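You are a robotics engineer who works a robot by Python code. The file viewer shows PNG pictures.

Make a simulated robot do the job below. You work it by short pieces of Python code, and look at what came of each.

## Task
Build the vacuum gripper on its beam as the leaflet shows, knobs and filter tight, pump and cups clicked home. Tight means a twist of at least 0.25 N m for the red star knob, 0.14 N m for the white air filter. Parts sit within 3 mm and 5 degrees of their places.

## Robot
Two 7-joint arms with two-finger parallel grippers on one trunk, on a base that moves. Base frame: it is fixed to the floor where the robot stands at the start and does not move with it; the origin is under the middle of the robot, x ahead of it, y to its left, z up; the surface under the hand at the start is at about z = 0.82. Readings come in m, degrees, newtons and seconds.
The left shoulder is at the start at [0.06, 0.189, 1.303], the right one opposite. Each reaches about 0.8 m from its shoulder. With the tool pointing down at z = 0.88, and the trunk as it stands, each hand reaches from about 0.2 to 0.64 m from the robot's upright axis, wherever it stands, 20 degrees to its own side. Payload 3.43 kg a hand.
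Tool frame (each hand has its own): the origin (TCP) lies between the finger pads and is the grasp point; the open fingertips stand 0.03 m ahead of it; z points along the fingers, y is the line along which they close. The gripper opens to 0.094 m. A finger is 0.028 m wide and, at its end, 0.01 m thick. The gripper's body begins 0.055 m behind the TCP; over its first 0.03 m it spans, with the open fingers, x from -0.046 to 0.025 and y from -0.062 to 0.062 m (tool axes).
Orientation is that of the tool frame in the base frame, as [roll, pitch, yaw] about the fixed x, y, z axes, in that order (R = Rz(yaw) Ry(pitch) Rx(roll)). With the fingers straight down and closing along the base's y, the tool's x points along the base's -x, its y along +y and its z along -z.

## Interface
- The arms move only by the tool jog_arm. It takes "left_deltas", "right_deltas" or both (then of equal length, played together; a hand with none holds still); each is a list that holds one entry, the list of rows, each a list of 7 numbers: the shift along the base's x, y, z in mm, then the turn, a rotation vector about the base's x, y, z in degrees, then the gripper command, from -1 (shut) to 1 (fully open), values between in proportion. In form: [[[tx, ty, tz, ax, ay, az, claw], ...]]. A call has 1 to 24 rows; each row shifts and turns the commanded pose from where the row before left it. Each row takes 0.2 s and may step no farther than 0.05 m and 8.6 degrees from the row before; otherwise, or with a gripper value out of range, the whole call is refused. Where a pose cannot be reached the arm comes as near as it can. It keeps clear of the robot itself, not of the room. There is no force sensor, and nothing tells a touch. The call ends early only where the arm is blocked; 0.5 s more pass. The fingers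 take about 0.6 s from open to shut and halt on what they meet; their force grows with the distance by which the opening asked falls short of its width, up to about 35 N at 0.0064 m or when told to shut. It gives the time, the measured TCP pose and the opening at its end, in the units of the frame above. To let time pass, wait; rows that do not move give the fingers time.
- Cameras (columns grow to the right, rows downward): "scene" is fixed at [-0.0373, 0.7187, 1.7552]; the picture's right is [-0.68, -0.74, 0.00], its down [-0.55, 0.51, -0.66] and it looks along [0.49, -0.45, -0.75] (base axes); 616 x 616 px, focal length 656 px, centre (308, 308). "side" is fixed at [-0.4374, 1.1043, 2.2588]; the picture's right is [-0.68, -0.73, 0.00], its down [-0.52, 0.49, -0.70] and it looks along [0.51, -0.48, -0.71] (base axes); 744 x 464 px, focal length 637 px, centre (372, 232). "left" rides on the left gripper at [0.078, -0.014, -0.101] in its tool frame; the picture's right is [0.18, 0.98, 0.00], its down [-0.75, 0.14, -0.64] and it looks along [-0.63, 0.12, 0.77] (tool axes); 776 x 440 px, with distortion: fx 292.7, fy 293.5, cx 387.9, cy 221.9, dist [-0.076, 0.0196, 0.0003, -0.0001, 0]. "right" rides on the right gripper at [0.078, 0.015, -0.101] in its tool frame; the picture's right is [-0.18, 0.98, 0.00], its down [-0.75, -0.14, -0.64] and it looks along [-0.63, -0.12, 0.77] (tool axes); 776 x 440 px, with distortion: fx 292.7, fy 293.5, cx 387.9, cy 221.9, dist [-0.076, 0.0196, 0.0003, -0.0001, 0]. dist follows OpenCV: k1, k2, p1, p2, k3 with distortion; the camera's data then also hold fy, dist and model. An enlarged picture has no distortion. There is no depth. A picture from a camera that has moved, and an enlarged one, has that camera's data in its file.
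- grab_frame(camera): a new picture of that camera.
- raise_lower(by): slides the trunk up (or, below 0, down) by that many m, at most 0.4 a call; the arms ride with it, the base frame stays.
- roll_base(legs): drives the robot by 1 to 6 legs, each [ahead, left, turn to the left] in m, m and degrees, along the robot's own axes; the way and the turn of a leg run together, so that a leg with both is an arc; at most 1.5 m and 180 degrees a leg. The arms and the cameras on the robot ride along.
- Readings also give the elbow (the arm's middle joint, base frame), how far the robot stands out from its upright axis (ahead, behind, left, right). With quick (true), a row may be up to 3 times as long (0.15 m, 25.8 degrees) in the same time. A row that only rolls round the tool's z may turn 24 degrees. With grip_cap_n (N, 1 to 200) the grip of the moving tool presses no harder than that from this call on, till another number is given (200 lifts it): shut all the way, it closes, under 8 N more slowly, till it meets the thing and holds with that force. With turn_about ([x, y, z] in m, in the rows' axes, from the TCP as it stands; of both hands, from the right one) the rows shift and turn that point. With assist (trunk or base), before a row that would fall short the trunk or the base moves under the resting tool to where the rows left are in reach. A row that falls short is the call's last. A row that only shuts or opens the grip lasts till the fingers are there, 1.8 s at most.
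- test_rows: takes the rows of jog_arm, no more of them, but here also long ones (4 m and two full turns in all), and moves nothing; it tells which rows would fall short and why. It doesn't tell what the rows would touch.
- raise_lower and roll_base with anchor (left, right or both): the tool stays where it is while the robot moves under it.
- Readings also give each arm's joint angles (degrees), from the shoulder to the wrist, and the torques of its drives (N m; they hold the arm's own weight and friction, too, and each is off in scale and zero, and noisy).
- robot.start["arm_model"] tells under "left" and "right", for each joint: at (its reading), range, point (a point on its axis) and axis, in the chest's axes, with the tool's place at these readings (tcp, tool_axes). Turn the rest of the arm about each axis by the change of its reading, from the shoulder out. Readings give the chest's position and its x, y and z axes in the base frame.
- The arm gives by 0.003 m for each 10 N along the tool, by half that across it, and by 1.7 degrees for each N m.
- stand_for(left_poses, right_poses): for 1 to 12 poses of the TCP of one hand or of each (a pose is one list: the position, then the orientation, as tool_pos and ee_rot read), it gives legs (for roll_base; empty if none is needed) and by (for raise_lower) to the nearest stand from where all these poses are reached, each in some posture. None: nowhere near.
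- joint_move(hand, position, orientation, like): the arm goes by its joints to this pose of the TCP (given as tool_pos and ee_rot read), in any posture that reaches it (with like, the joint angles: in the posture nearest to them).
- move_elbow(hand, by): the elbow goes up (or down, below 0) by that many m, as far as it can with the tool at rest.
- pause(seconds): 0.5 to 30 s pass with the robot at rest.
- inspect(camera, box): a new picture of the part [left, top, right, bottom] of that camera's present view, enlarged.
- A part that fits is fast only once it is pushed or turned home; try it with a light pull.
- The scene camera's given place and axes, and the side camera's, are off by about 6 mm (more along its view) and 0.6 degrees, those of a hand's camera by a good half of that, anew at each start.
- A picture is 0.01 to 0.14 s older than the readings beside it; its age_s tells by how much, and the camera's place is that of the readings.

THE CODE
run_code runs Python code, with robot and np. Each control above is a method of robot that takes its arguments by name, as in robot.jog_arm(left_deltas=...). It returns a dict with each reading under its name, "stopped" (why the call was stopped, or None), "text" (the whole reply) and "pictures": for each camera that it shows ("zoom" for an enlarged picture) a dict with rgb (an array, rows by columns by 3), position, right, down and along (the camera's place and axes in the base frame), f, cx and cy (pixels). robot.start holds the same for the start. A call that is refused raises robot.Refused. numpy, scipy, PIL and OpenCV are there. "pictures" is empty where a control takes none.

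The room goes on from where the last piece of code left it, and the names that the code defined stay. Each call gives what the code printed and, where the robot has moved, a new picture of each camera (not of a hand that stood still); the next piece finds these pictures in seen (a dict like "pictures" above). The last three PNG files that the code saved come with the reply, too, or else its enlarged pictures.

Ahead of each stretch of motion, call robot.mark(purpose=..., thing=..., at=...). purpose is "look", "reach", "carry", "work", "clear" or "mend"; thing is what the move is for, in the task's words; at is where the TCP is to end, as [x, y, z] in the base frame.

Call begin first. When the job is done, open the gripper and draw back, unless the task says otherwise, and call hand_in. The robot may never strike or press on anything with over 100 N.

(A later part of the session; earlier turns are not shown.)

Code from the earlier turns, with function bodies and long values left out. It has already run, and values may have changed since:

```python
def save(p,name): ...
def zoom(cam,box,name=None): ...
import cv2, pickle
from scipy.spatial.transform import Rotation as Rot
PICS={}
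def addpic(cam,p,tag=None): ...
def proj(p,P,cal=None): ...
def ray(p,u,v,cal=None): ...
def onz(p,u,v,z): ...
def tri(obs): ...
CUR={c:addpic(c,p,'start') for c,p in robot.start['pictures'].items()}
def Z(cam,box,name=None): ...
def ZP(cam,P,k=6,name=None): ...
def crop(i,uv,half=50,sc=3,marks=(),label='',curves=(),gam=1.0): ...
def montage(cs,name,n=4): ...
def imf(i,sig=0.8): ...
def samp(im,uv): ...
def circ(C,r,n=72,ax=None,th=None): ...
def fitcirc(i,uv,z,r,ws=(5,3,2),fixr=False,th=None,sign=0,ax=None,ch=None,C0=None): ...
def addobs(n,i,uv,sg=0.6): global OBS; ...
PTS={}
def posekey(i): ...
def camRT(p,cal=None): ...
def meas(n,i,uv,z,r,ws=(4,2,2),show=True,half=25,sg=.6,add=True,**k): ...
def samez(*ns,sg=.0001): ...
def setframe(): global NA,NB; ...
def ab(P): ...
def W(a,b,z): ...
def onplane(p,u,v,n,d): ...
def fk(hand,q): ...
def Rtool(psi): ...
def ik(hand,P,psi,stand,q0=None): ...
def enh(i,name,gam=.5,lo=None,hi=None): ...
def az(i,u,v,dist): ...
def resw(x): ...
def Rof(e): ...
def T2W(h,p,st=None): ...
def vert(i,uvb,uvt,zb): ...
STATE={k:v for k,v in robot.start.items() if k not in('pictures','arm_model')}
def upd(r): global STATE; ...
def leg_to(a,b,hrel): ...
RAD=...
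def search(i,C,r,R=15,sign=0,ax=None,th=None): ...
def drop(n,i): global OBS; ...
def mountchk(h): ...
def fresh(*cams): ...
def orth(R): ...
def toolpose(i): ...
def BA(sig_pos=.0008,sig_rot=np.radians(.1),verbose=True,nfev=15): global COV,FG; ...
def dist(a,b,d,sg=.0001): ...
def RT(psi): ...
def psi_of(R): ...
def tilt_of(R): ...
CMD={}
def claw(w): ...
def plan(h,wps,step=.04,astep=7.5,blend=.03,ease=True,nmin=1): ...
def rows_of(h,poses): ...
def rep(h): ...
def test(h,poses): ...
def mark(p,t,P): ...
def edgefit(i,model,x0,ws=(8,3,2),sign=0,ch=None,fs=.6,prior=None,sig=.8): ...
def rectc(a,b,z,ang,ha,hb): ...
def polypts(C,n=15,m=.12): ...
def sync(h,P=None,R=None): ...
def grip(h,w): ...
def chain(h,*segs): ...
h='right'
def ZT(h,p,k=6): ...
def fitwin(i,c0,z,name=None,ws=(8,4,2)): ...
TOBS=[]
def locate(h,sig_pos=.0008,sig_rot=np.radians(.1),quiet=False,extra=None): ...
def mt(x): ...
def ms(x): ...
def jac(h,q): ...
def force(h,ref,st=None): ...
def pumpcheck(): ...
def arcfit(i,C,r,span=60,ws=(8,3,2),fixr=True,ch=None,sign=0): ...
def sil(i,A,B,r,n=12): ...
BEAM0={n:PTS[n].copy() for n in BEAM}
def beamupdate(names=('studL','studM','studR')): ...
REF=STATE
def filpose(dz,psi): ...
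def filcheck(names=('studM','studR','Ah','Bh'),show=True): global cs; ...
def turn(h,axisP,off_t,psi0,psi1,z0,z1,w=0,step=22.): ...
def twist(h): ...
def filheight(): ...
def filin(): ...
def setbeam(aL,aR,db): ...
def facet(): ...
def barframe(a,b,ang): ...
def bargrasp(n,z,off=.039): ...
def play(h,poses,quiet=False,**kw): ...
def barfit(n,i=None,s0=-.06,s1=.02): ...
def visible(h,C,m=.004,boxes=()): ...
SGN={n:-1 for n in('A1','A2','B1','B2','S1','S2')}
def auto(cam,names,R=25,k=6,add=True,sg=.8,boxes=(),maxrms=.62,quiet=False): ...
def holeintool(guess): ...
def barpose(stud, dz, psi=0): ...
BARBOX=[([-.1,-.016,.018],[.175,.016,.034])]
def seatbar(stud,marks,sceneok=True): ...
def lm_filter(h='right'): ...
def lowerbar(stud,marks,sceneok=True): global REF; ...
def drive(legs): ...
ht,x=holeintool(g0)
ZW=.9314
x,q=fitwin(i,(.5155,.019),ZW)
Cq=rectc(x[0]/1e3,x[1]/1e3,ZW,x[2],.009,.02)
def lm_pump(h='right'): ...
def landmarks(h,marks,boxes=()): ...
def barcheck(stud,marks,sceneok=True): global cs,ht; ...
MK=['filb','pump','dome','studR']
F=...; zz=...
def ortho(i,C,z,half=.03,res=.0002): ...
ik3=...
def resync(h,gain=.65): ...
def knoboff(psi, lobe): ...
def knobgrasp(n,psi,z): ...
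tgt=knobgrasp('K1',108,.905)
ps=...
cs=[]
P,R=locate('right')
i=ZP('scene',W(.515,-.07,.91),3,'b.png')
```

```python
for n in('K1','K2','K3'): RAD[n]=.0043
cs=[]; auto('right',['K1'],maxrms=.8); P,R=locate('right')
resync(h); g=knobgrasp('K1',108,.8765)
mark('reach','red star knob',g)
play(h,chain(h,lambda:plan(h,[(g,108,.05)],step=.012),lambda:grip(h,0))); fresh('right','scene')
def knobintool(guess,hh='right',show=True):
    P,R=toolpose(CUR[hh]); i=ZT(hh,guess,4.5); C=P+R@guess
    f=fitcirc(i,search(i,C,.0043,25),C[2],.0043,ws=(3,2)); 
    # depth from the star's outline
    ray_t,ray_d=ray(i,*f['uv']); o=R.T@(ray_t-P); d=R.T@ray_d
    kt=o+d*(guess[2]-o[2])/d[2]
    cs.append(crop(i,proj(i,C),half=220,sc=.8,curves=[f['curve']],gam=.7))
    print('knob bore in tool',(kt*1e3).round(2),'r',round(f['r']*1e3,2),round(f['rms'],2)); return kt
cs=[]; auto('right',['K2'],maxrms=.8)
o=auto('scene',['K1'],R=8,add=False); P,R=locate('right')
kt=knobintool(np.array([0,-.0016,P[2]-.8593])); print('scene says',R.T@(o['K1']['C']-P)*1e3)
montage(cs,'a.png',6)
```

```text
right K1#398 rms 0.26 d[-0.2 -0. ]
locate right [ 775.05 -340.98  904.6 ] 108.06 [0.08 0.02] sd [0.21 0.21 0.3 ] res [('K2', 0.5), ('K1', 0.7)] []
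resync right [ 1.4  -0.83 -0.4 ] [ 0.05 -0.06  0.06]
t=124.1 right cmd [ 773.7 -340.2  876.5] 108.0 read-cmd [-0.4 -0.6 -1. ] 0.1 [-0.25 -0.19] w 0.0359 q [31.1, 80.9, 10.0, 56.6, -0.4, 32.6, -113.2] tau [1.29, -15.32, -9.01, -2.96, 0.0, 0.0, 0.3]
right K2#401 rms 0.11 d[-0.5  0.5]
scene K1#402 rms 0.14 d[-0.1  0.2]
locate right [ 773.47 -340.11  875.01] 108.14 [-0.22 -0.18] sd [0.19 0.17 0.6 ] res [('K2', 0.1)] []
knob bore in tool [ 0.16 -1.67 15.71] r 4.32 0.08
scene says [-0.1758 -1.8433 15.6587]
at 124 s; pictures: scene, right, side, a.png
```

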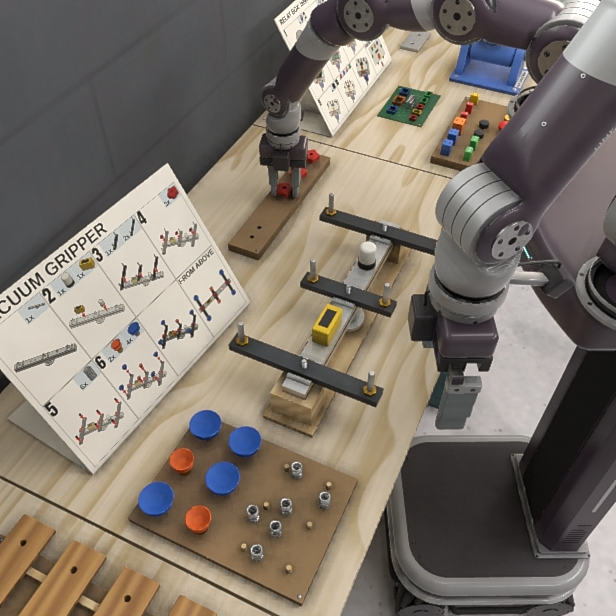

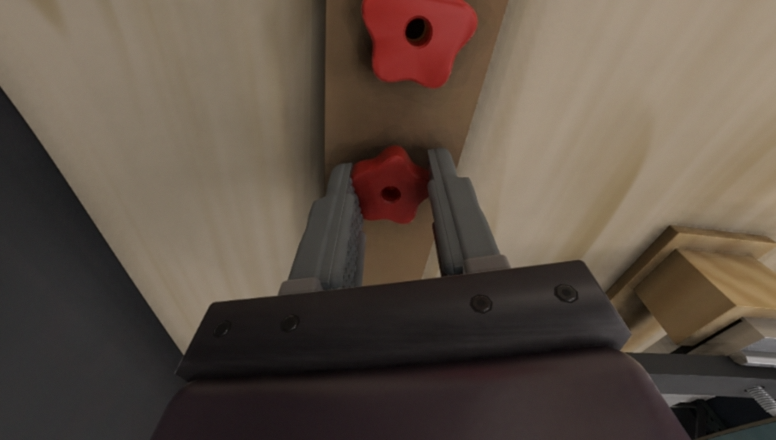

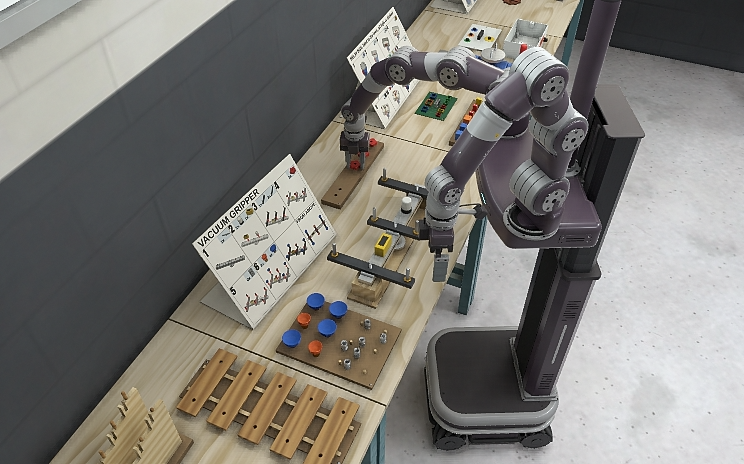

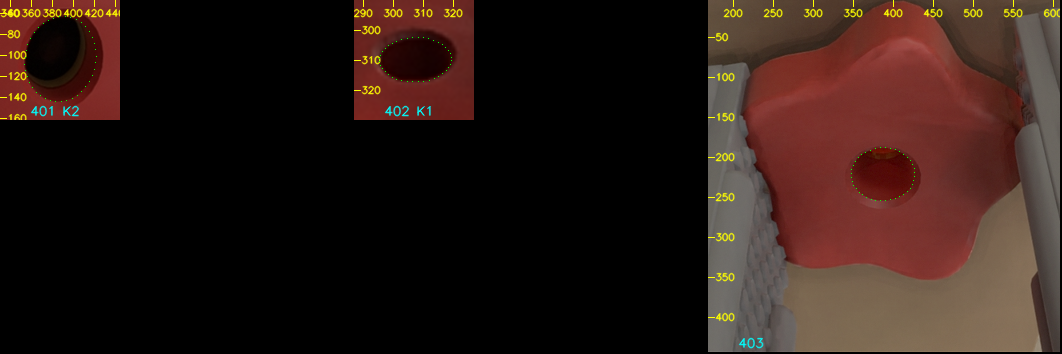

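```python
KH=.019  # bore's upper rim above the hub's underside
def knobpose(stud,z,psi,w=0):  # z: hub underside above the stud's tip
    R=RT(psi); return (PTS[stud]+[0,0,z+KH]-R@kt,R,w)
def knobcheck(stud,marks,scene=True):
    global cs,kt
    cs=[]; landmarks('right',marks,[([-.021,-.021,.012],[.021,.021,.035])]); P,R=locate('right',quiet=True)
    kt=knobintool(kt)
    if scene:
        C=P+R@kt; i=ZP('scene',C,6); f=fitcirc(i,search(i,C,.0043,6),C[2],.0043,ws=(2.5,2),fixr=True); print('scene bore - hand estimate',((ab(f['C'])-ab(C))*1e3).round(2),round(f['rms'],2))
        cs.append(crop(i,f['uv'],half=90,sc=1,curves=[f['curve']],gam=.7))
    B=P+R@(kt+[0,0,KH]); P,R=locate('right'); print('hub underside - stud tip',((ab(B)-ab(PTS[stud]))*1e3).round(2))
    montage([cv2.resize(c,(180,180)) for c in cs],'a.png',8); return P,R
CMD[h]['P'][2]=P[2]
tgt=knobpose('studL',.008,222)[0]
ps=chain(h,lambda:plan(h,[(CMD[h]['P']+[0,0,.05],112,None),(W(.735,-.28,1.005),135,None),(W(.53,.085,1.01),214,None),(tgt+[0,0,.014],222,None)],blend=.025,step=.037,astep=8.2),lambda:plan(h,[(tgt,None,None)],step=.006,ease=False)); test(h,ps)
mark('carry','red star knob',tgt)
r=play(h,ps); fresh('right','scene'); print(r["right joints allow a turn about the tool's z of"])
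MK=['pump','dome','b2','b3','studM','tscr']
P,R=knobcheck('studL',MK)
```

```text
22 rows: every row is in reach
t=129.6 right cmd [516.5 107.5 965.7] -138.0 read-cmd [-0.5  0.7  1.5] 0.3 [0.15 0.13] w 0.0359 q [-34.6, 58.2, 17.7, 75.0, -0.2, 28.8, -161.9] tau [1.46, -15.32, -8.74, -2.31, -0.01, -0.1, 0.36]
[330.0, -10.0]
right 
knob bore in tool [ 0.15 -1.65 15.71] r 4.33 0.16
scene bore - hand estimate [0.77 1.71 0.  ] 0.54
locate right [515.16 108.11 967.45] -137.76 [0.17 0.14] sd [0.65 0.6  0.58] res [] []
hub underside - stud tip [-1.22  0.65  9.72]
at 130 s; pictures: scene, right, side, a.png
```

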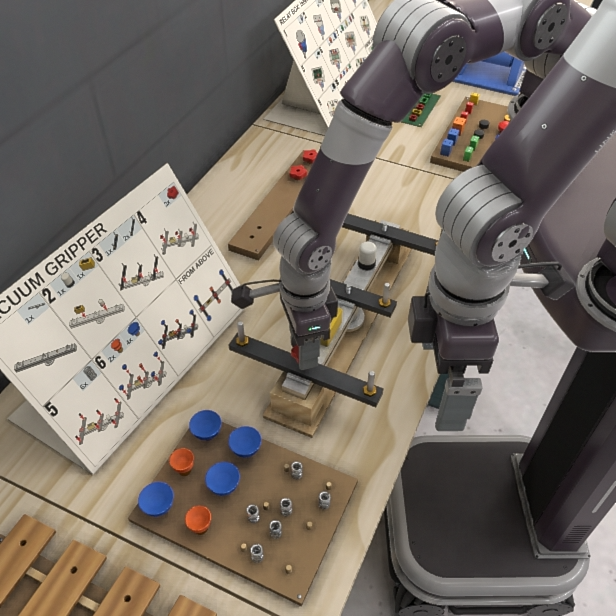

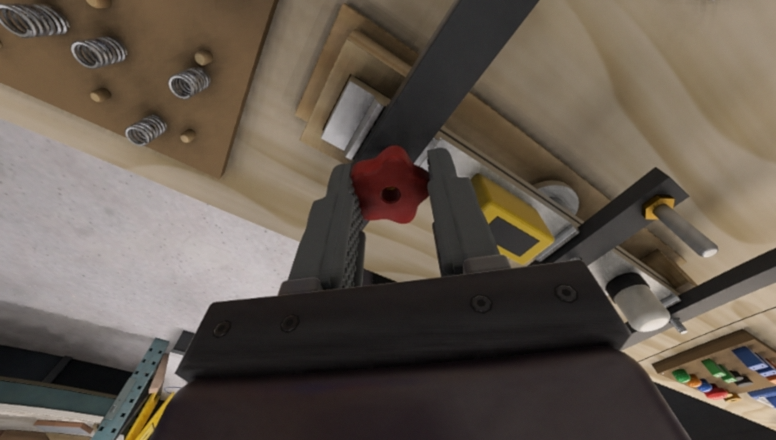

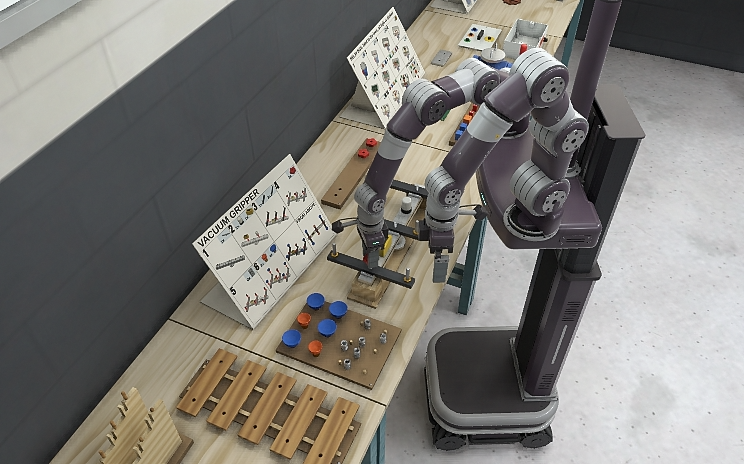

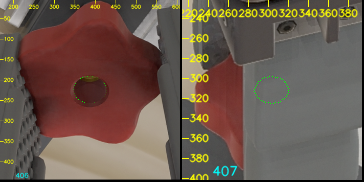

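```python
cs=[]
for n,a_,b_ in[('g1',(257,62),(200,392)),('g2',(419,131),(189,223)),('g3',(178,209),(352,359)),('g4',(345,285),(359,185)),('g5',(91,368),(510,326)),('g6',(264,450),(534,143))]:
    f1=fitcirc(25,a_,.8413,.0028,ws=(2,1.5),sign=-1);f2=fitcirc(26,b_,.8413,.0028,ws=(2.5,1.5),sign=-1)
    Pg,e=tri([(25,*f1['uv']),(26,*f2['uv'])]); print(n,(ab(Pg)*1e3).round(2),e,round(f1['r']*1e3,2),round(f2['r']*1e3,2)); PTS[n]=Pg
    cs+=[crop(25,f1['uv'],half=15,sc=4,curves=[f1['curve']]),crop(26,f2['uv'],half=15,sc=4,curves=[f2['curve']])]
print([ (n,(ab(PTS[n])*1e3).round(1)) for n in('b1','b2','b3','b4','o1','o2')])
montage(cs,'a.png',6)
```

```text
g1 [480.08 246.11 843.3 ] [0.06, 0.06] 3.34 3.29
g2 [410.14 246.08 843.26] [0.05, 0.05] 3.33 3.35
g3 [480.  314.  843.2] [0.04, 0.04] 3.27 3.31
g4 [410.01 314.06 843.48] [0.02, 0.02] 3.28 3.29
g5 [479.81 381.85 843.58] [0.03, 0.03] 3.27 3.23
g6 [409.9  381.87 843.5 ] [0.0, 0.0] 3.25 3.29
[('b1', array([619.8, 246.4, 868.3])), ('b2', array([549.9, 246.3, 868.3])), ('b3', array([549.8, 314.1, 868.3])), ('b4', array([619.7, 382.1, 868.3])), ('o1', array([619.7, 314.2, 868.3])), ('o2', array([549.8, 382. , 868.3]))]
at 130 s; pictures: a.png
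```

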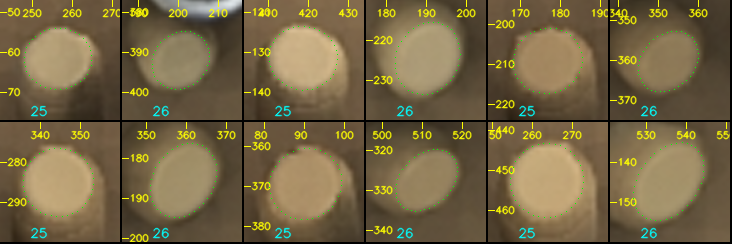

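```python
for k in range(1,7): PTS['g%d'%k][2]=.8434; RAD['g%d'%k]=.0033; SGN['g%d'%k]=-1
EOBS={}
def edgeobs(hh,Pw,Tw,sign,ch=(1,1,1),k=2.5,boxes=(),ws=(14,5,2),sg=2.0,tag='e'):
    vis=np.array([visible(hh,p,.0025,boxes) for p in Pw])
    if vis.sum()<10: return None
    Pw,Tw=Pw[vis],Tw[vis]; C=Pw.mean(0); i=ZP(hh,C,k)
    m=lambda x:(Pw+x/1e3,Tw)
    x,rms,q=edgefit(i,m,[0,0,0],ws=ws,ch=list(ch),sign=sign,prior=lambda x:x/1.5)
    im=(imf(i)@np.asarray(ch,np.float32))[...,None]; tq=proj(i,Pw+x/1e3+1e-4*Tw)-q; nn=np.stack([tq[:,1],-tq[:,0]],-1); nn/=np.linalg.norm(nn,axis=1)[:,None]
    t=np.arange(-2.5,2.51,.1); g=np.gradient(samp(im,q[:,None]+nn[:,None]*t[None,:,None])[...,0],axis=1); G=np.abs(g) if sign==0 else sign*g
    kk=G.argmax(1); ok=(kk>0)&(kk<len(t)-1)&(G.max(1)>.4*np.median(G.max(1)))&(q[:,0]>3)&(q[:,0]<773)&(q[:,1]>3)&(q[:,1]<438)
    EOBS.setdefault(posekey(i),{})[tag]=(i,Pw[ok],nn[ok],(q+nn*t[kk][:,None])[ok],sg)
    print(tag,'edges',ok.sum(),x.round(2),round(rms,2)); cs.append(crop(i,proj(i,C),half=170,sc=1,curves=[q],gam=.7))
_locate=locate
def locate(hh,**k):
    eo=EOBS.get(posekey(CUR[hh]),{})
    ex=(lambda P,R:np.concatenate([((proj(i,Pw)-e)*nn).sum(1)/sg for i,Pw,nn,e,sg in eo.values()])) if eo else None
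    return _locate(hh,extra=ex,**k)
def landmarks(hh,marks,boxes=()):
    auto(hh,[m for m in marks if m not in('filb','pump')],boxes=boxes)
    if 'filb' in marks and visible(hh,PTS['filb'],.012,boxes): cs.append(lm_filter(hh))
    if 'pump' in marks: edgeobs(hh,*polypts(np.array([PTS['pq%d'%k] for k in range(4)])),-1,ch=(1,1,0),boxes=boxes,tag='pump')
MK=['pump','dome','b2','b3','g1','g2','g4','tscr']
P,R=knobcheck('studL',MK,False)
```

```text
right g1#408 rms 0.37 d[-1.2 -0.2]; g2#409 rms 0.35 d[-1.2 -0.4]; g4#410 rms 0.41 d[-1.3 -0.5]
pump edges 15 [-0.67 -0.19  0.21] 0.03
knob bore in tool [ 0.15 -1.65 15.71] r 4.33 0.17
locate right [516.1  108.19 967.49] -137.88 [0.18 0.17] sd [0.24 0.29 0.37] res [('g1', 0.7), ('g2', 0.1), ('g4', 0.6)] []
hub underside - stud tip [-0.28  0.75  9.76]
at 130 s; pictures: a.png
```

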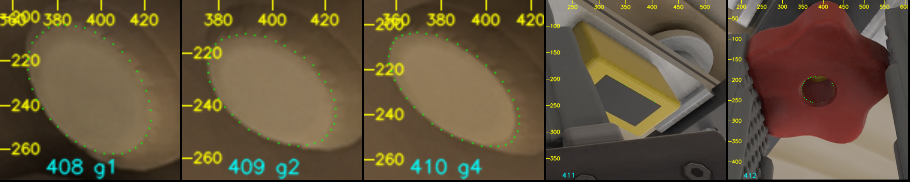

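```python
def setknob(stud,psi,marks):
    global REF
    resync(h); REF=STATE; mark('carry','red star knob',knobpose(stud,-.010,psi)[0])
    play(h,[knobpose(stud,z,psi) for z in(.005,.002,0,-.002,-.004)]); F=force(h,REF); fresh('right','scene')
    P,R=knobcheck(stud,marks,False); z=(P+R@(kt+[0,0,KH])-PTS[stud])[2]
    if z>-.002 or F[2]>6: print('not on'); return False
    resync(h,.5)
    play(h,[knobpose(stud,z,psi) for z in(-.007,-.0095,-.0115,-.0125)]); F=force(h,REF); fresh('right','scene')
    P,R=knobcheck(stud,marks,False); return True
setknob('studL',222,MK)
```

```text
resync right [-0.38  0.67  1.76] [ 0.23 -0.1   0.12]
t=131.0 right cmd [516.5 107.5 953.7] -138.0 read-cmd [-1.1 -2.3  0.4] 0.3 [0.15 0.13] w 0.0359 q [-34.4, 60.2, 17.9, 73.7, -0.1, 27.8, -162.0] tau [0.96, -14.39, -8.92, -2.6, -0.16, 0.14, 0.44]
  force on tool (a,b,z) [-0.5 -2.6  1.3] Mz 0.05 dtau [-0.5   0.93 -0.18 -0.29 -0.15  0.24  0.08]
right g1#415 rms 0.33 d[-1.3 -1.3]; g2#416 rms 0.36 d[-1.5 -1.4]; g4#417 rms 0.49 d[-1.6 -1.4]
knob bore in tool [ 0.15 -1.66 15.71] r 4.33 0.2
locate right [516.77 106.92 953.64] -137.92 [0.14 0.18] sd [0.28 0.3  0.37] res [('g1', 0.4), ('g2', 0.4), ('g4', 0.4)] []
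hub underside - stud tip [ 0.37 -0.5  -4.09]
resync right [ 0.29 -0.61 -0.09] [ 0.22 -0.06  0.08]
t=131.8 right cmd [516.5 107.5 945.2] -138.0 read-cmd [-1.4 -2.1  4.5] 0.3 [0.15 0.13] w 0.0359 q [-34.5, 61.1, 17.8, 72.9, -0.1, 28.0, -161.9] tau [0.67, -9.71, -5.53, -1.38, 0.19, 0.07, 0.37]
  force on tool (a,b,z) [-0.4 -4.3 12.4] Mz 0.01 dtau [-0.79  5.61  3.21  0.93  0.2   0.17  0.01]
right g1#421 rms 0.44 d[-0.7 -1.6]; g2#422 rms 0.38 d[-0.3 -1.8]; g4#423 rms 0.39 d[-0.3 -2.4]
knob bore in tool [ 0.2  -1.65 15.71] r 4.33 0.16
locate right [516.34 107.78 949.82] -137.91 [0.15 0.16] sd [0.28 0.3  0.38] res [('g1', 0.6), ('g2', 0.1), ('g4', 0.7)] []
hub underside - stud tip [-0.01  0.37 -7.92]
at 132 s; pictures: scene, right, side, a.png
```

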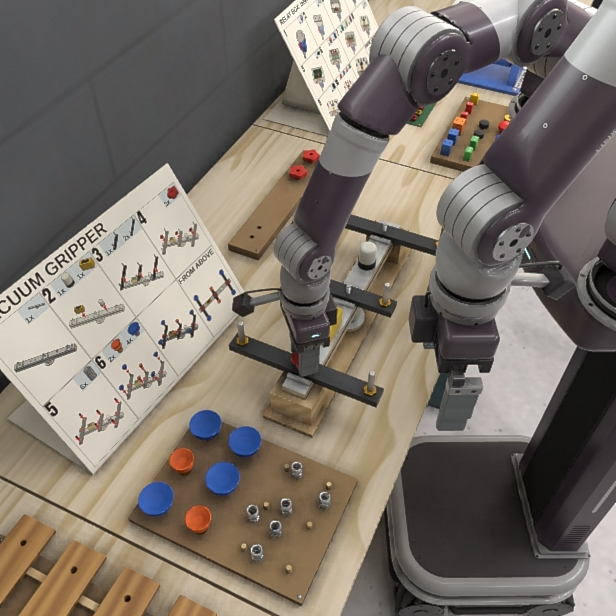

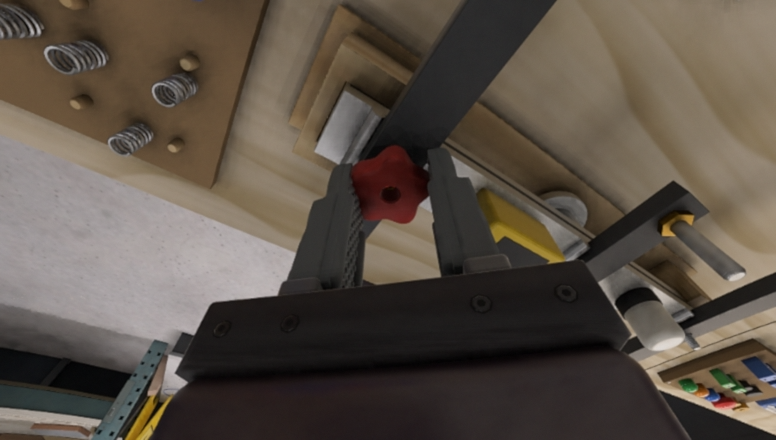

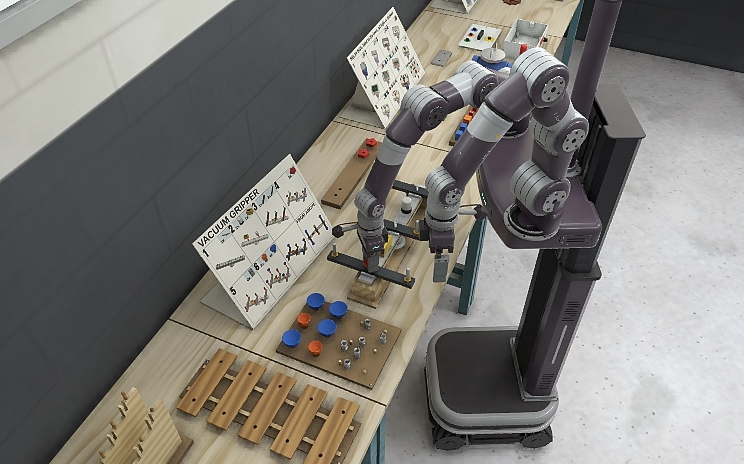

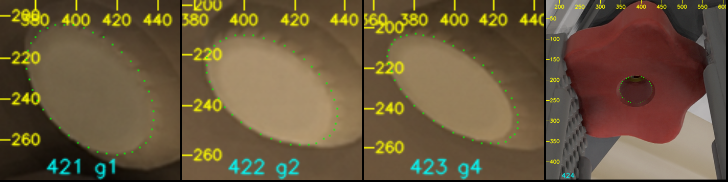

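```python
def kturn(stud,psi0,psi1,dz,off,w=0,step=23.,off0=None):
    c=CMD[h]; n=int(np.ceil(abs(psi1-psi0)/step)); out=[]; z0=c['P'][2]
    for k in range(1,n+1):
        R=RT(psi0+(psi1-psi0)*k/n); o=off if off0 is None else off0+(off-off0)*k/n
        out.append((np.r_[AXC[:2],z0+dz*k/n]-R@np.r_[o[:2],0],R,w))
    return out
def knobz(stud):
    C=np.r_[PTS[stud][:2],KZ[0]]; i=ZP('scene',C,6); 
    f=fitcirc(i,search(i,C,.0043,9),C[2],.0043,ws=(2.5,2),fixr=True)
    t,d=ray(i,*f['uv']); s_=((C-t)[:2]@d[:2])/(d[:2]@d[:2]); Q=t+s_*d
    print('bore rim z',round(Q[2]*1e3,2),'lateral',((Q-C)[:2]*1e3).round(2),round(f['rms'],2))
    montage([crop(i,f['uv'],half=100,sc=1.5,curves=[f['curve']],gam=.7)],'a.png'); return Q[2]
KZ=[.9325]
AXC=CMD[h]['P']+CMD[h]['R']@np.r_[kt[:2],0]
mark('work','red star knob',CMD[h]['P'])
r=play(h,kturn('studL',222,-102,.001,kt)); force(h,REF); print(r["right joints allow a turn about the tool's z of"])
fresh('right','scene'); z1=knobz('studL')
```

```text
t=135.3 right cmd [517.1 108.4 946.2] -102.0 read-cmd [-0.9  0.   1.8] -0.2 [-0.1   0.02] w 0.0359 q [-34.4, 62.1, 16.3, 73.5, 0.1, 28.1, 162.1] tau [0.57, -13.65, -7.46, -1.73, 0.33, 0.12, 0.35]
  force on tool (a,b,z) [ 1.8 -1.2  3.2] Mz 0.01 dtau [-0.89  1.67  1.28  0.58  0.34  0.22 -0.01]
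[10.0, -330.0]
bore rim z 931.71 lateral [-0.23 -0.26] 0.21
at 135 s; pictures: scene, right, side, a.png
```

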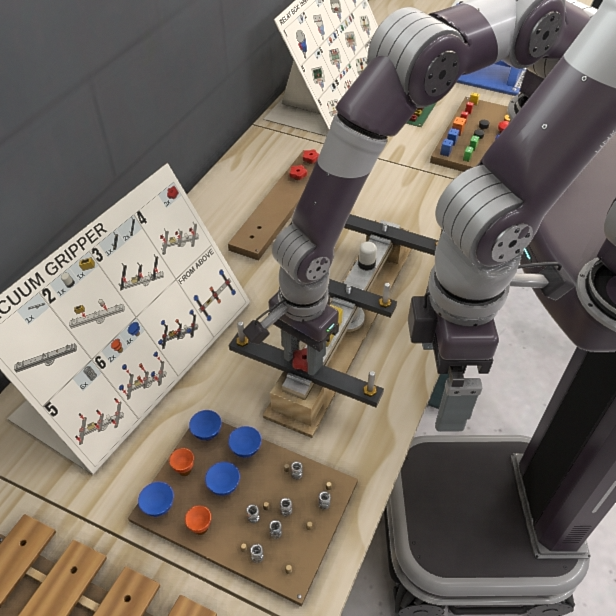

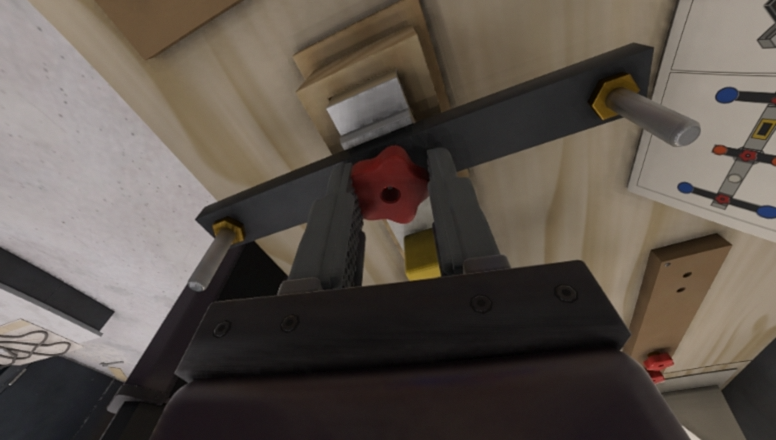

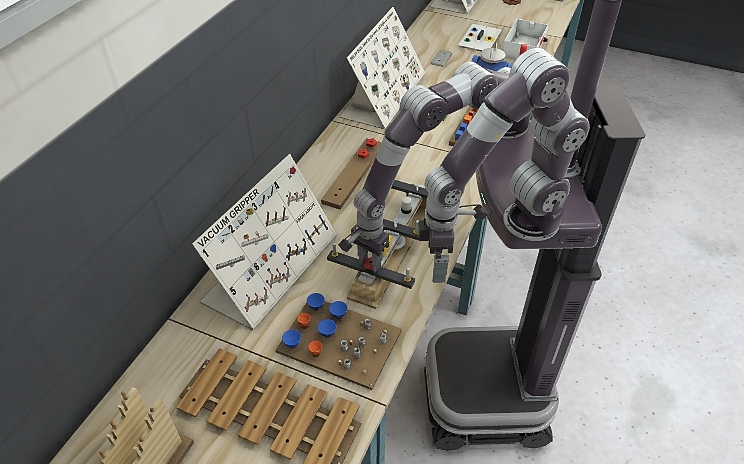

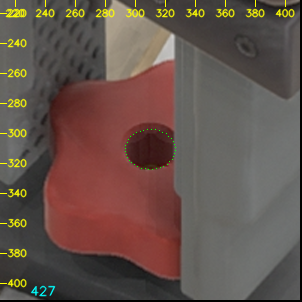

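```python
def regrip(stud,psi0,psi1,off0,dz=.0):
    k=round((psi1-psi0)/36); off=np.array([0,off0[1]*(-1 if k%2 else 1),0])
    ps=grip(h,.05)+kturn(stud,psi0,psi1,dz,off,w=.05,step=23.5,off0=np.r_[off0[:2],0]); ps+=[(ps[-1][0],ps[-1][1],0)]
    play(h,ps); return off
off=regrip('studL',-102,222,kt,dz=.0005); force(h,REF); fresh('right'); cs=[]; k2=knobintool(np.r_[off[:2],.0157])
assert abs(STATE['right_width']-.0359)<.0008
r=play(h,kturn('studL',222,-102,-.002,off)); force(h,REF)
fresh('right','scene'); KZ=[z1-.002]; z2=knobz('studL')
```

```text
t=139.4 right cmd [514.4 110.1 946.7] -138.0 read-cmd [-2.  -1.7  2.1] 0.1 [-0.07 -0.07] w 0.0359 q [-34.8, 63.5, 14.2, 74.7, 0.1, 27.7, -161.7] tau [1.68, -14.74, -8.52, -2.46, -0.16, 0.18, 0.35]
  force on tool (a,b,z) [-1.3 -1.   0.8] Mz -0.02 dtau [ 0.22  0.58  0.22 -0.15 -0.15  0.28 -0.01]
knob bore in tool [-0.2   1.76 15.7 ] r 4.39 0.18
t=143.1 right cmd [513.9 109.2 944.7] -102.0 read-cmd [-2.1 -0.8  0.8] -0.3 [-0.06 -0.29] w 0.0359 q [-34.9, 62.0, 18.0, 71.9, -0.3, 28.4, 163.0] tau [0.58, -14.04, -8.86, -3.05, 0.28, -0.25, 0.45]
  force on tool (a,b,z) [-0.3 -4.9  3.7] Mz 0.09 dtau [-0.88  1.28 -0.12 -0.74  0.29 -0.15  0.09]
bore rim z 930.65 lateral [-0.18 -0.2 ] 0.18
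at 143 s; pictures: scene, right, side, a.png
```

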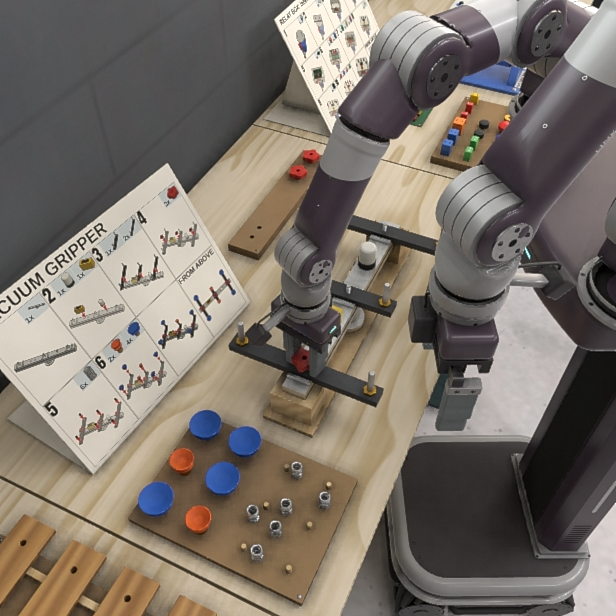

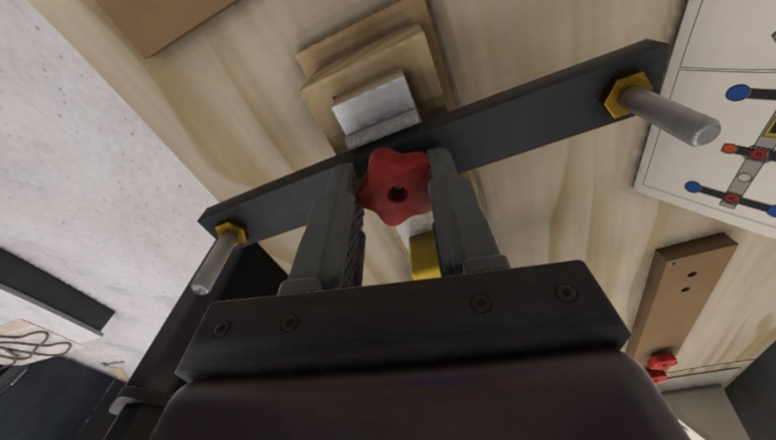

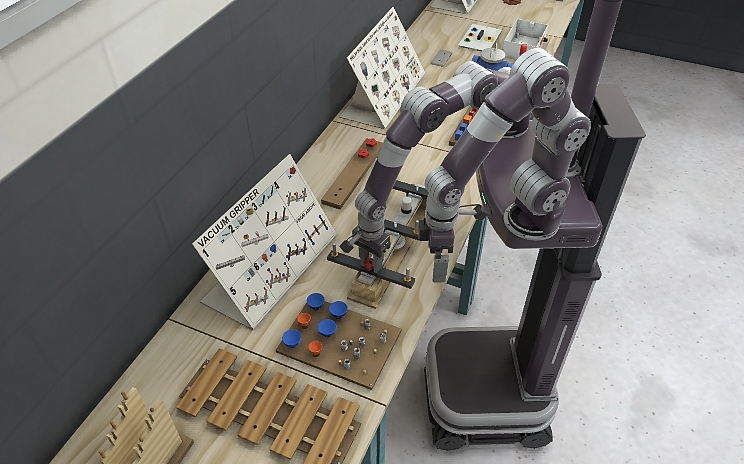

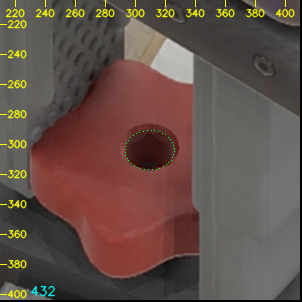

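```python
off=regrip('studL',-102,222,off,dz=.0005); assert abs(STATE['right_width']-.0359)<.0008
r=play(h,kturn('studL',222,-102,-.0013,off),grip_cap_n=20); force(h,REF)
fresh('right','scene'); KZ=[z2-.001]; z3=knobz('studL')
if twist(h)[0]<.52:
    off=regrip('studL',-102,222,off,dz=.0005); psi=222
    for d in (92,16,16,16):
        play(h,kturn('studL',psi,psi-d,-.0012*d/324,off),quiet=True); psi-=d; print(psi,twist(h),STATE['right_width'])
        if twist(h)[0]>.52: break
    fresh('right','scene'); KZ=[z3-.0005]; z4=knobz('studL')
```

```text
t=147.2 right cmd [516.6 107.7 945.2] -138.0 read-cmd [ 0.2 -0.4 -0.4] 0.1 [-0.16 -0.28] w 0.0362 q [-34.4, 63.0, 16.1, 73.2, -0.2, 27.9, -161.9] tau [1.62, -15.22, -8.68, -2.58, -0.13, -0.07, 0.43]
t=150.7 right cmd [517.1 108.6 943.9] -102.0 read-cmd [-1.  -1.  -0.6] -0.3 [ 0.15 -0.24] w 0.0361 q [-34.6, 64.4, 13.8, 74.3, -0.5, 27.6, 163.0] tau [0.94, -15.67, -9.16, -2.91, -0.07, -0.09, 0.45]
  force on tool (a,b,z) [-0.  -2.1 -0.3] Mz 0.07 dtau [-0.52 -0.35 -0.42 -0.6  -0.06  0.01  0.09]
bore rim z 929.39 lateral [-0.44 -0.49] 0.15
t=155.5 right cmd [514.4 110.1 944.4] -138.0 read-cmd [-1.6 -1.3  0.9] -0.1 [-0.08 -0.21] w 0.0361 q [-34.9, 62.7, 17.6, 71.5, -0.1, 28.2, -161.3] tau [0.98, -15.38, -9.0, -2.73, -0.08, -0.15, 0.4]
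130 (0.43, -0.38, 0.6, -70.1) 0.0361
114 (0.4, -0.37, 0.6, -54.3) 0.0361
98 (0.46, -0.07, 0.5, -38.2) 0.0361
82 (0.45, -0.13, 0.4, -22.1) 0.0361
bore rim z 929.3 lateral [-0.03 -0.04] 0.19
at 159 s; pictures: scene, right, side, a.png
```

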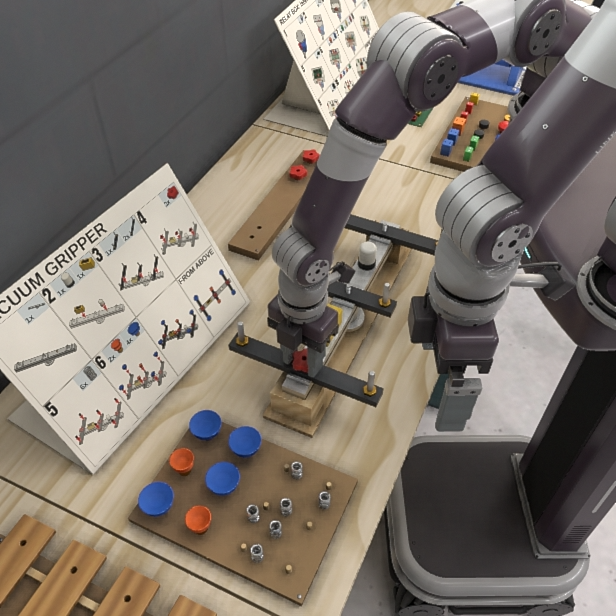

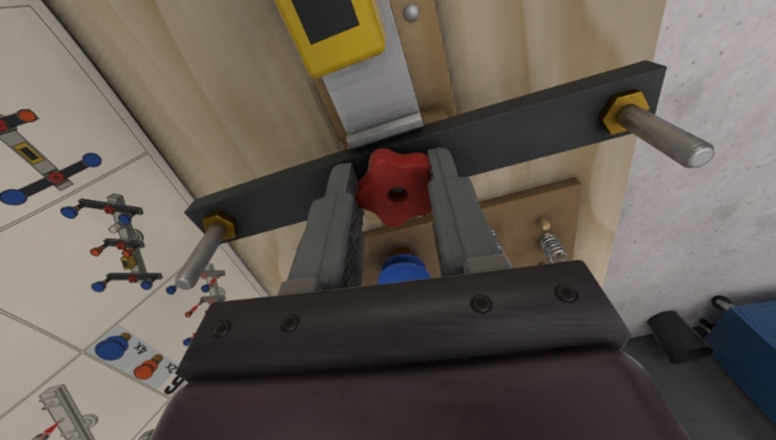

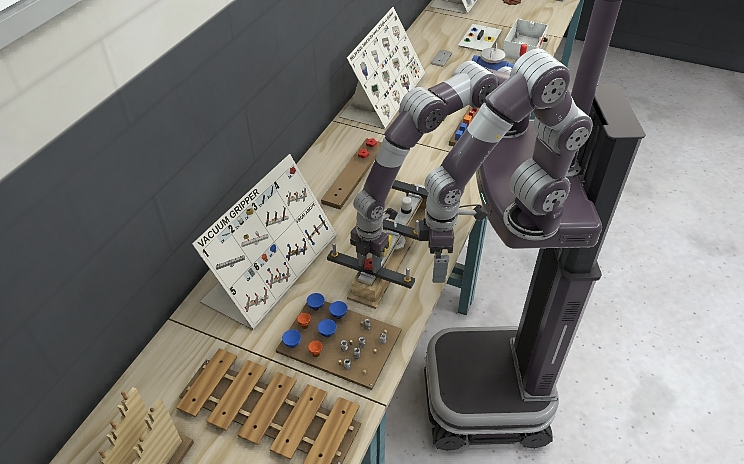

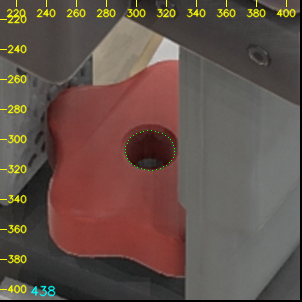

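```python
def seek(stud,psi,off,chunks,cap=12):
    for d in chunks:
        play(h,kturn(stud,psi,psi-d,-.0012*d/324,off),quiet=True,grip_cap_n=cap); psi-=d; print(psi,twist(h),STATE['right_width'])
        if twist(h)[0]>.53 or STATE['right_width']>.0368: return psi,True
    return psi,False
psi,hit=seek('studL',psi,off,(46,46,46,46))
fresh('right','scene'); KZ=[z4-.0005]; z5=knobz('studL')
```

```text
36 (0.45, 0.11, -0.1, 24.3) 0.0366
-10 (0.39, 0.48, -0.7, 71.4) 0.0366
-56 (0.42, 0.37, -0.8, 117.8) 0.0366
-102 (0.48, 0.21, -0.2, 163.1) 0.0364
bore rim z 928.64 lateral [-0.08 -0.09] 0.14
at 162 s; pictures: scene, right, side, a.png
```

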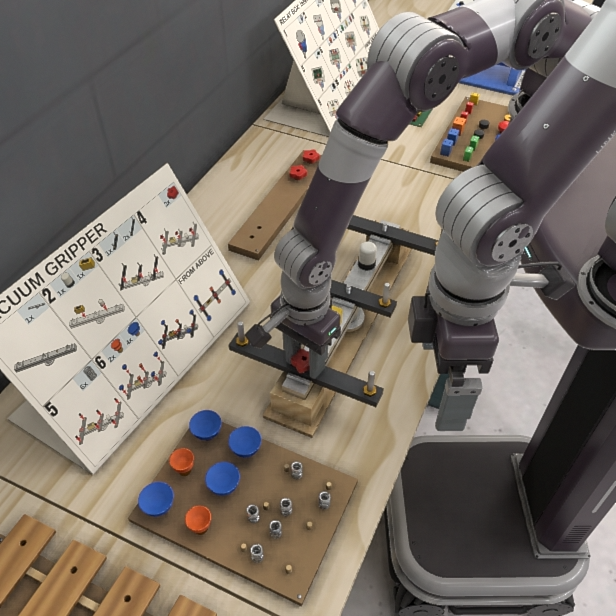

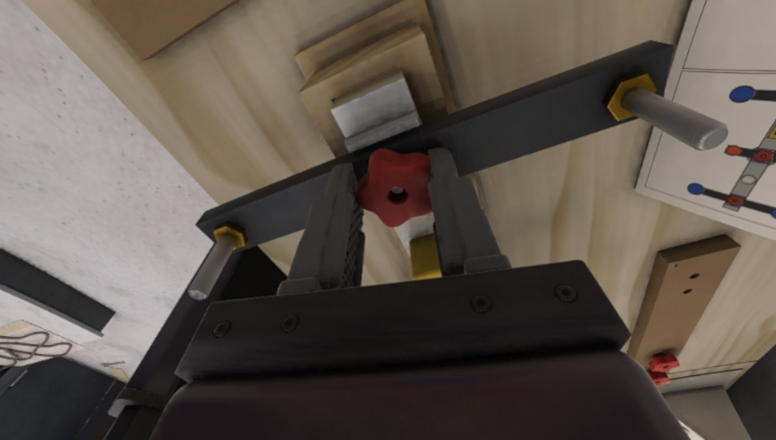

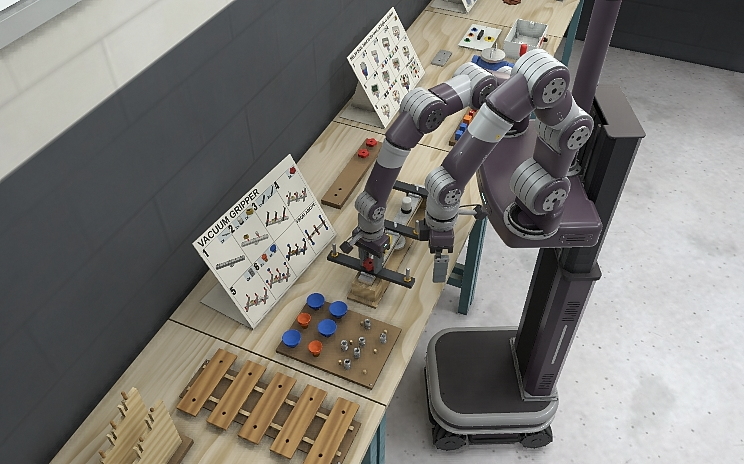

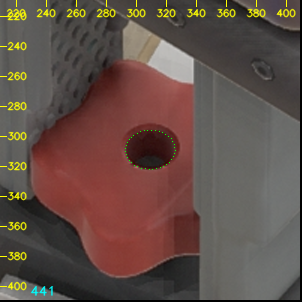

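```python
off=regrip('studL',-102,222,off,dz=.0005)
psi,hit=seek('studL',222,off,(115,23,12,12,12,12,23,23))
fresh('right','scene'); KZ=[z5-.0005]; z6=knobz('studL')
```

```text
t=167.5 right cmd [516.6 107.7 943.7] -138.0 read-cmd [-0.5 -1.3  0.2] -0.2 [ 0.13 -0.15] w 0.0364 q [-34.5, 62.1, 19.1, 70.8, -0.2, 28.0, -161.4] tau [1.25, -14.75, -9.01, -2.71, -0.01, 0.03, 0.34]
107 (0.44, -0.22, 0.5, -46.5) 0.0364
84 (0.48, -0.06, 0.5, -23.7) 0.0364
72 (0.51, 0.34, 0.0, -11.4) 0.0364
60 (0.72, 0.25, -0.1, 0.0) 0.0372
bore rim z 928.09 lateral [-0.08 -0.09] 0.2
at 171 s; pictures: scene, right, side, a.png
```

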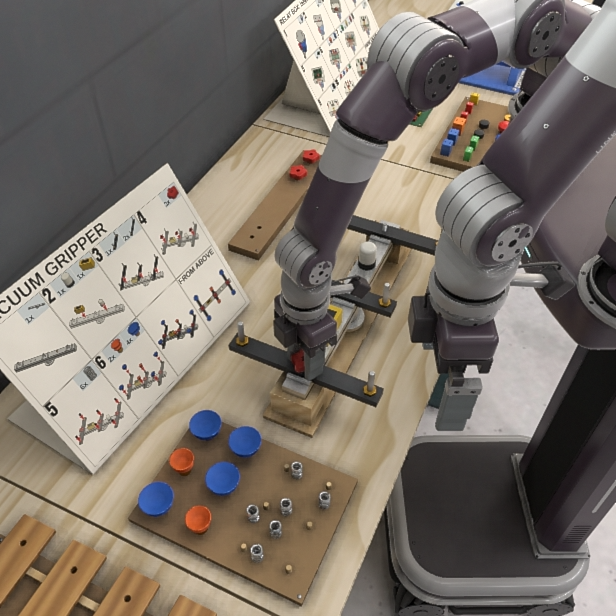

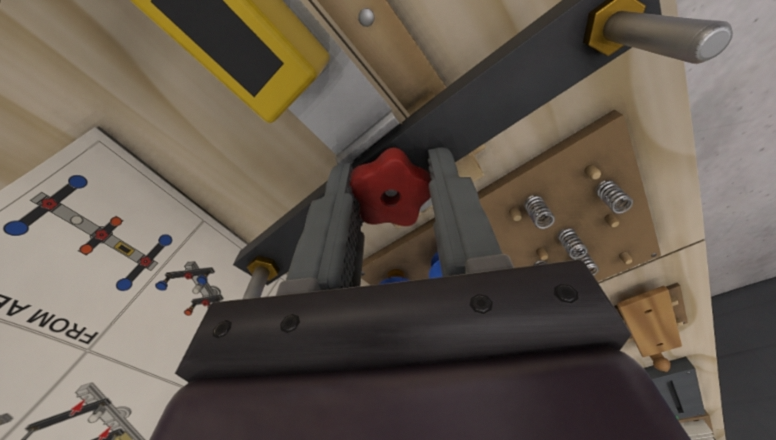

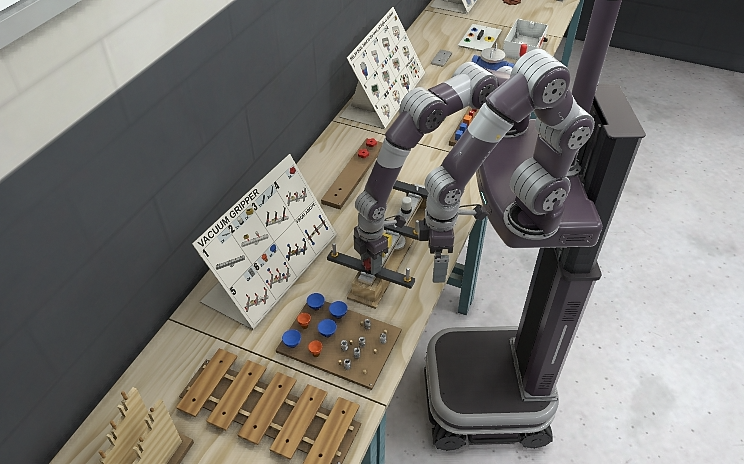

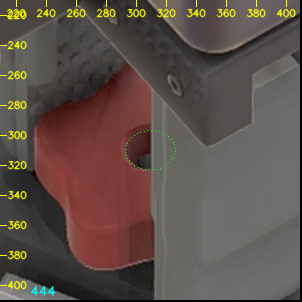

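```python
def tighten(stud,psi,off,goal=.86):
    for k in range(5):
        play(h,kturn(stud,psi,psi-2.5,0,off),quiet=True,grip_cap_n=30); psi-=2.5; print(psi,twist(h),STATE['right_width'])
        if twist(h)[0]>goal: break
    return psi
psi=tighten('studL',psi,off)
fresh('right','scene'); cs=[]; k2=knobintool(np.r_[off[:2],.0157]); montage(cs,'a.png')
```

```text
57.5 (0.76, 0.59, -0.2, 2.8) 0.0366
55.0 (0.8, 0.71, 0.0, 5.1) 0.0366
52.5 (0.85, 0.82, -0.1, 7.5) 0.0366
50.0 (1.11, 0.6, -0.2, 9.7) 0.0366
knob bore in tool [-1.96 -1.61 15.7 ] r 4.43 0.17
at 173 s; pictures: scene, right, side, a.png
```

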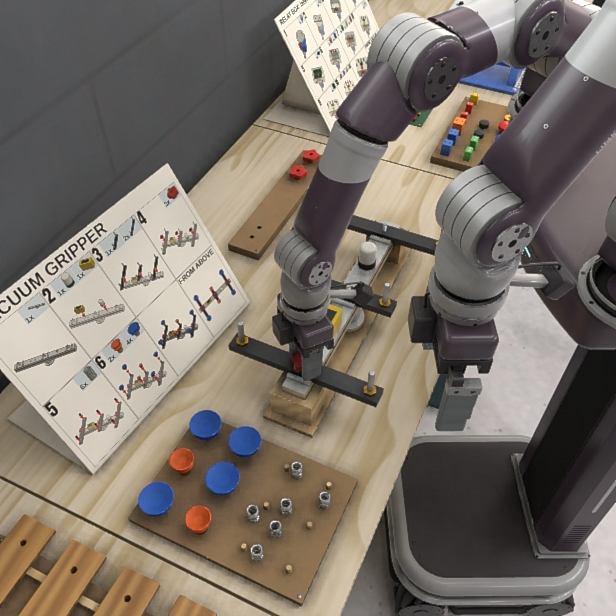

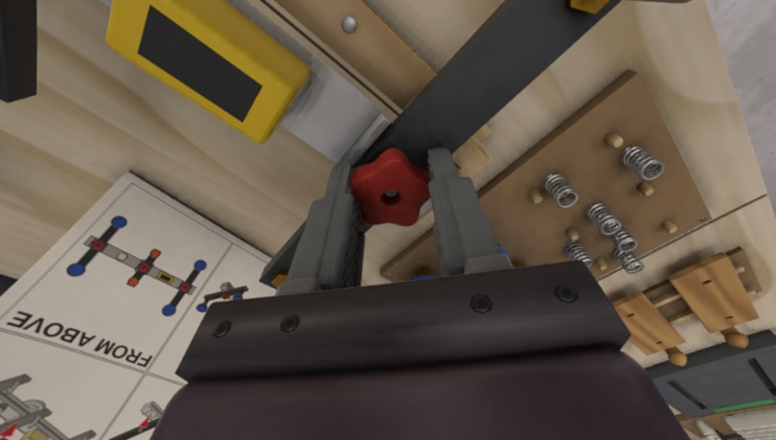

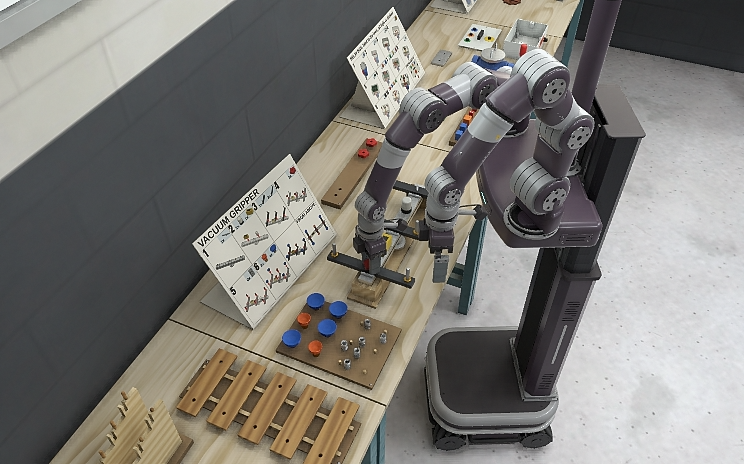

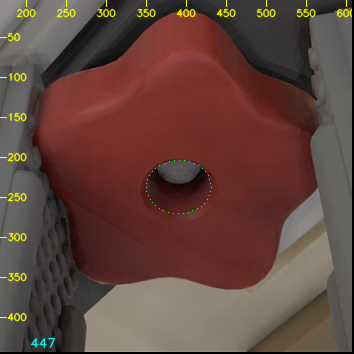

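```python
def pickknob(n,via,marks):
    global kt,cs
    mark('clear','red star knob',CMD[h]['P']+[0,0,.06])
    play(h,grip(h,.052),quiet=True,grip_cap_n=200)
    tgt=knobgrasp(n,108,.905); p0=psi_of(CMD[h]['R']); wps=[(CMD[h]['P']+[0,0,.055],p0,.054)]+[(P_,p0+(108-p0)*f_,.056) for P_,f_ in via]+[(tgt+[0,0,.014],108,.058)]
    ps=chain(h,lambda:plan(h,wps,blend=.025,step=.036,astep=8.2),lambda:plan(h,[(tgt,None,None)],step=.007,ease=False)); test(h,ps)
    mark('reach','red star knob',tgt)
    play(h,ps); fresh('right','scene')
    cs=[]; auto('right',[n]+marks,maxrms=.8); P,R=locate('right'); assert np.linalg.norm(P-tgt)<.006
    resync(h); g=knobgrasp(n,108,.8765)
    play(h,chain(h,lambda:plan(h,[(g,108,.05)],step=.012),lambda:grip(h,0))); fresh('right','scene')
    cs=[]; auto('right',marks,maxrms=.8); o=auto('scene',[n],R=8,add=False); P,R=locate('right')
    kt=knobintool(np.array([0,-.0016,P[2]-.8593])); print('scene says',R.T@(o[n]['C']-P)*1e3)
    montage([cv2.resize(c,(180,180)) for c in cs],'a.png',8); CMD[h]['P'][2]=P[2]
pickknob('K2',[(W(.55,.05,1.008),.12),(W(.755,-.385,.99),.92)],['K3'])
```

```text
24 rows: every row is in reach
t=179.6 right cmd [ 773.7 -408.1  905. ] 108.0 read-cmd [-2.3 -0.3 -2.1] -0.4 [-0.38 -0.12] w 0.0578 q [38.9, 77.0, 12.6, 55.1, -0.3, 35.5, -120.7] tau [1.35, -16.5, -9.19, -2.85, -0.08, -0.1, 0.38]
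right K2#450 rms 0.27 d[-1.7  0.4]; K3#451 rms 0.25 d[-1.6  0.3]
locate right [ 771.42 -407.36  903.62] 107.72 [-0.26 -0.12] sd [0.22 0.2  0.3 ] res [('K2', 0.1), ('K3', 0.1)] []
resync right [-2.24  0.71 -1.38] [-0.22  0.2  -0.28]
t=181.2 right cmd [ 773.7 -408.1  876.5] 108.0 read-cmd [-1.5 -1.8 -0.4] -0.2 [0.03 0.22] w 0.0358 q [39.2, 82.9, 11.3, 50.2, 0.6, 35.6, -121.8] tau [1.27, -15.3, -9.14, -3.07, -0.05, 0.01, 0.41]
right K3#454 rms 0.21 d[ 0.8 -0.7]
scene K2#455 rms 0.22 d[-1.2 -0.2]
locate right [ 772.57 -409.21  875.3 ] 107.79 [0.   0.28] sd [0.19 0.17 0.69] res [('K3', 0.1)] []
knob bore in tool [-0.38 -1.69 16.  ] r 4.32 0.18
scene says [-0.8723 -1.7295 15.9547]
at 181 s; pictures: scene, right, side, a.png
```

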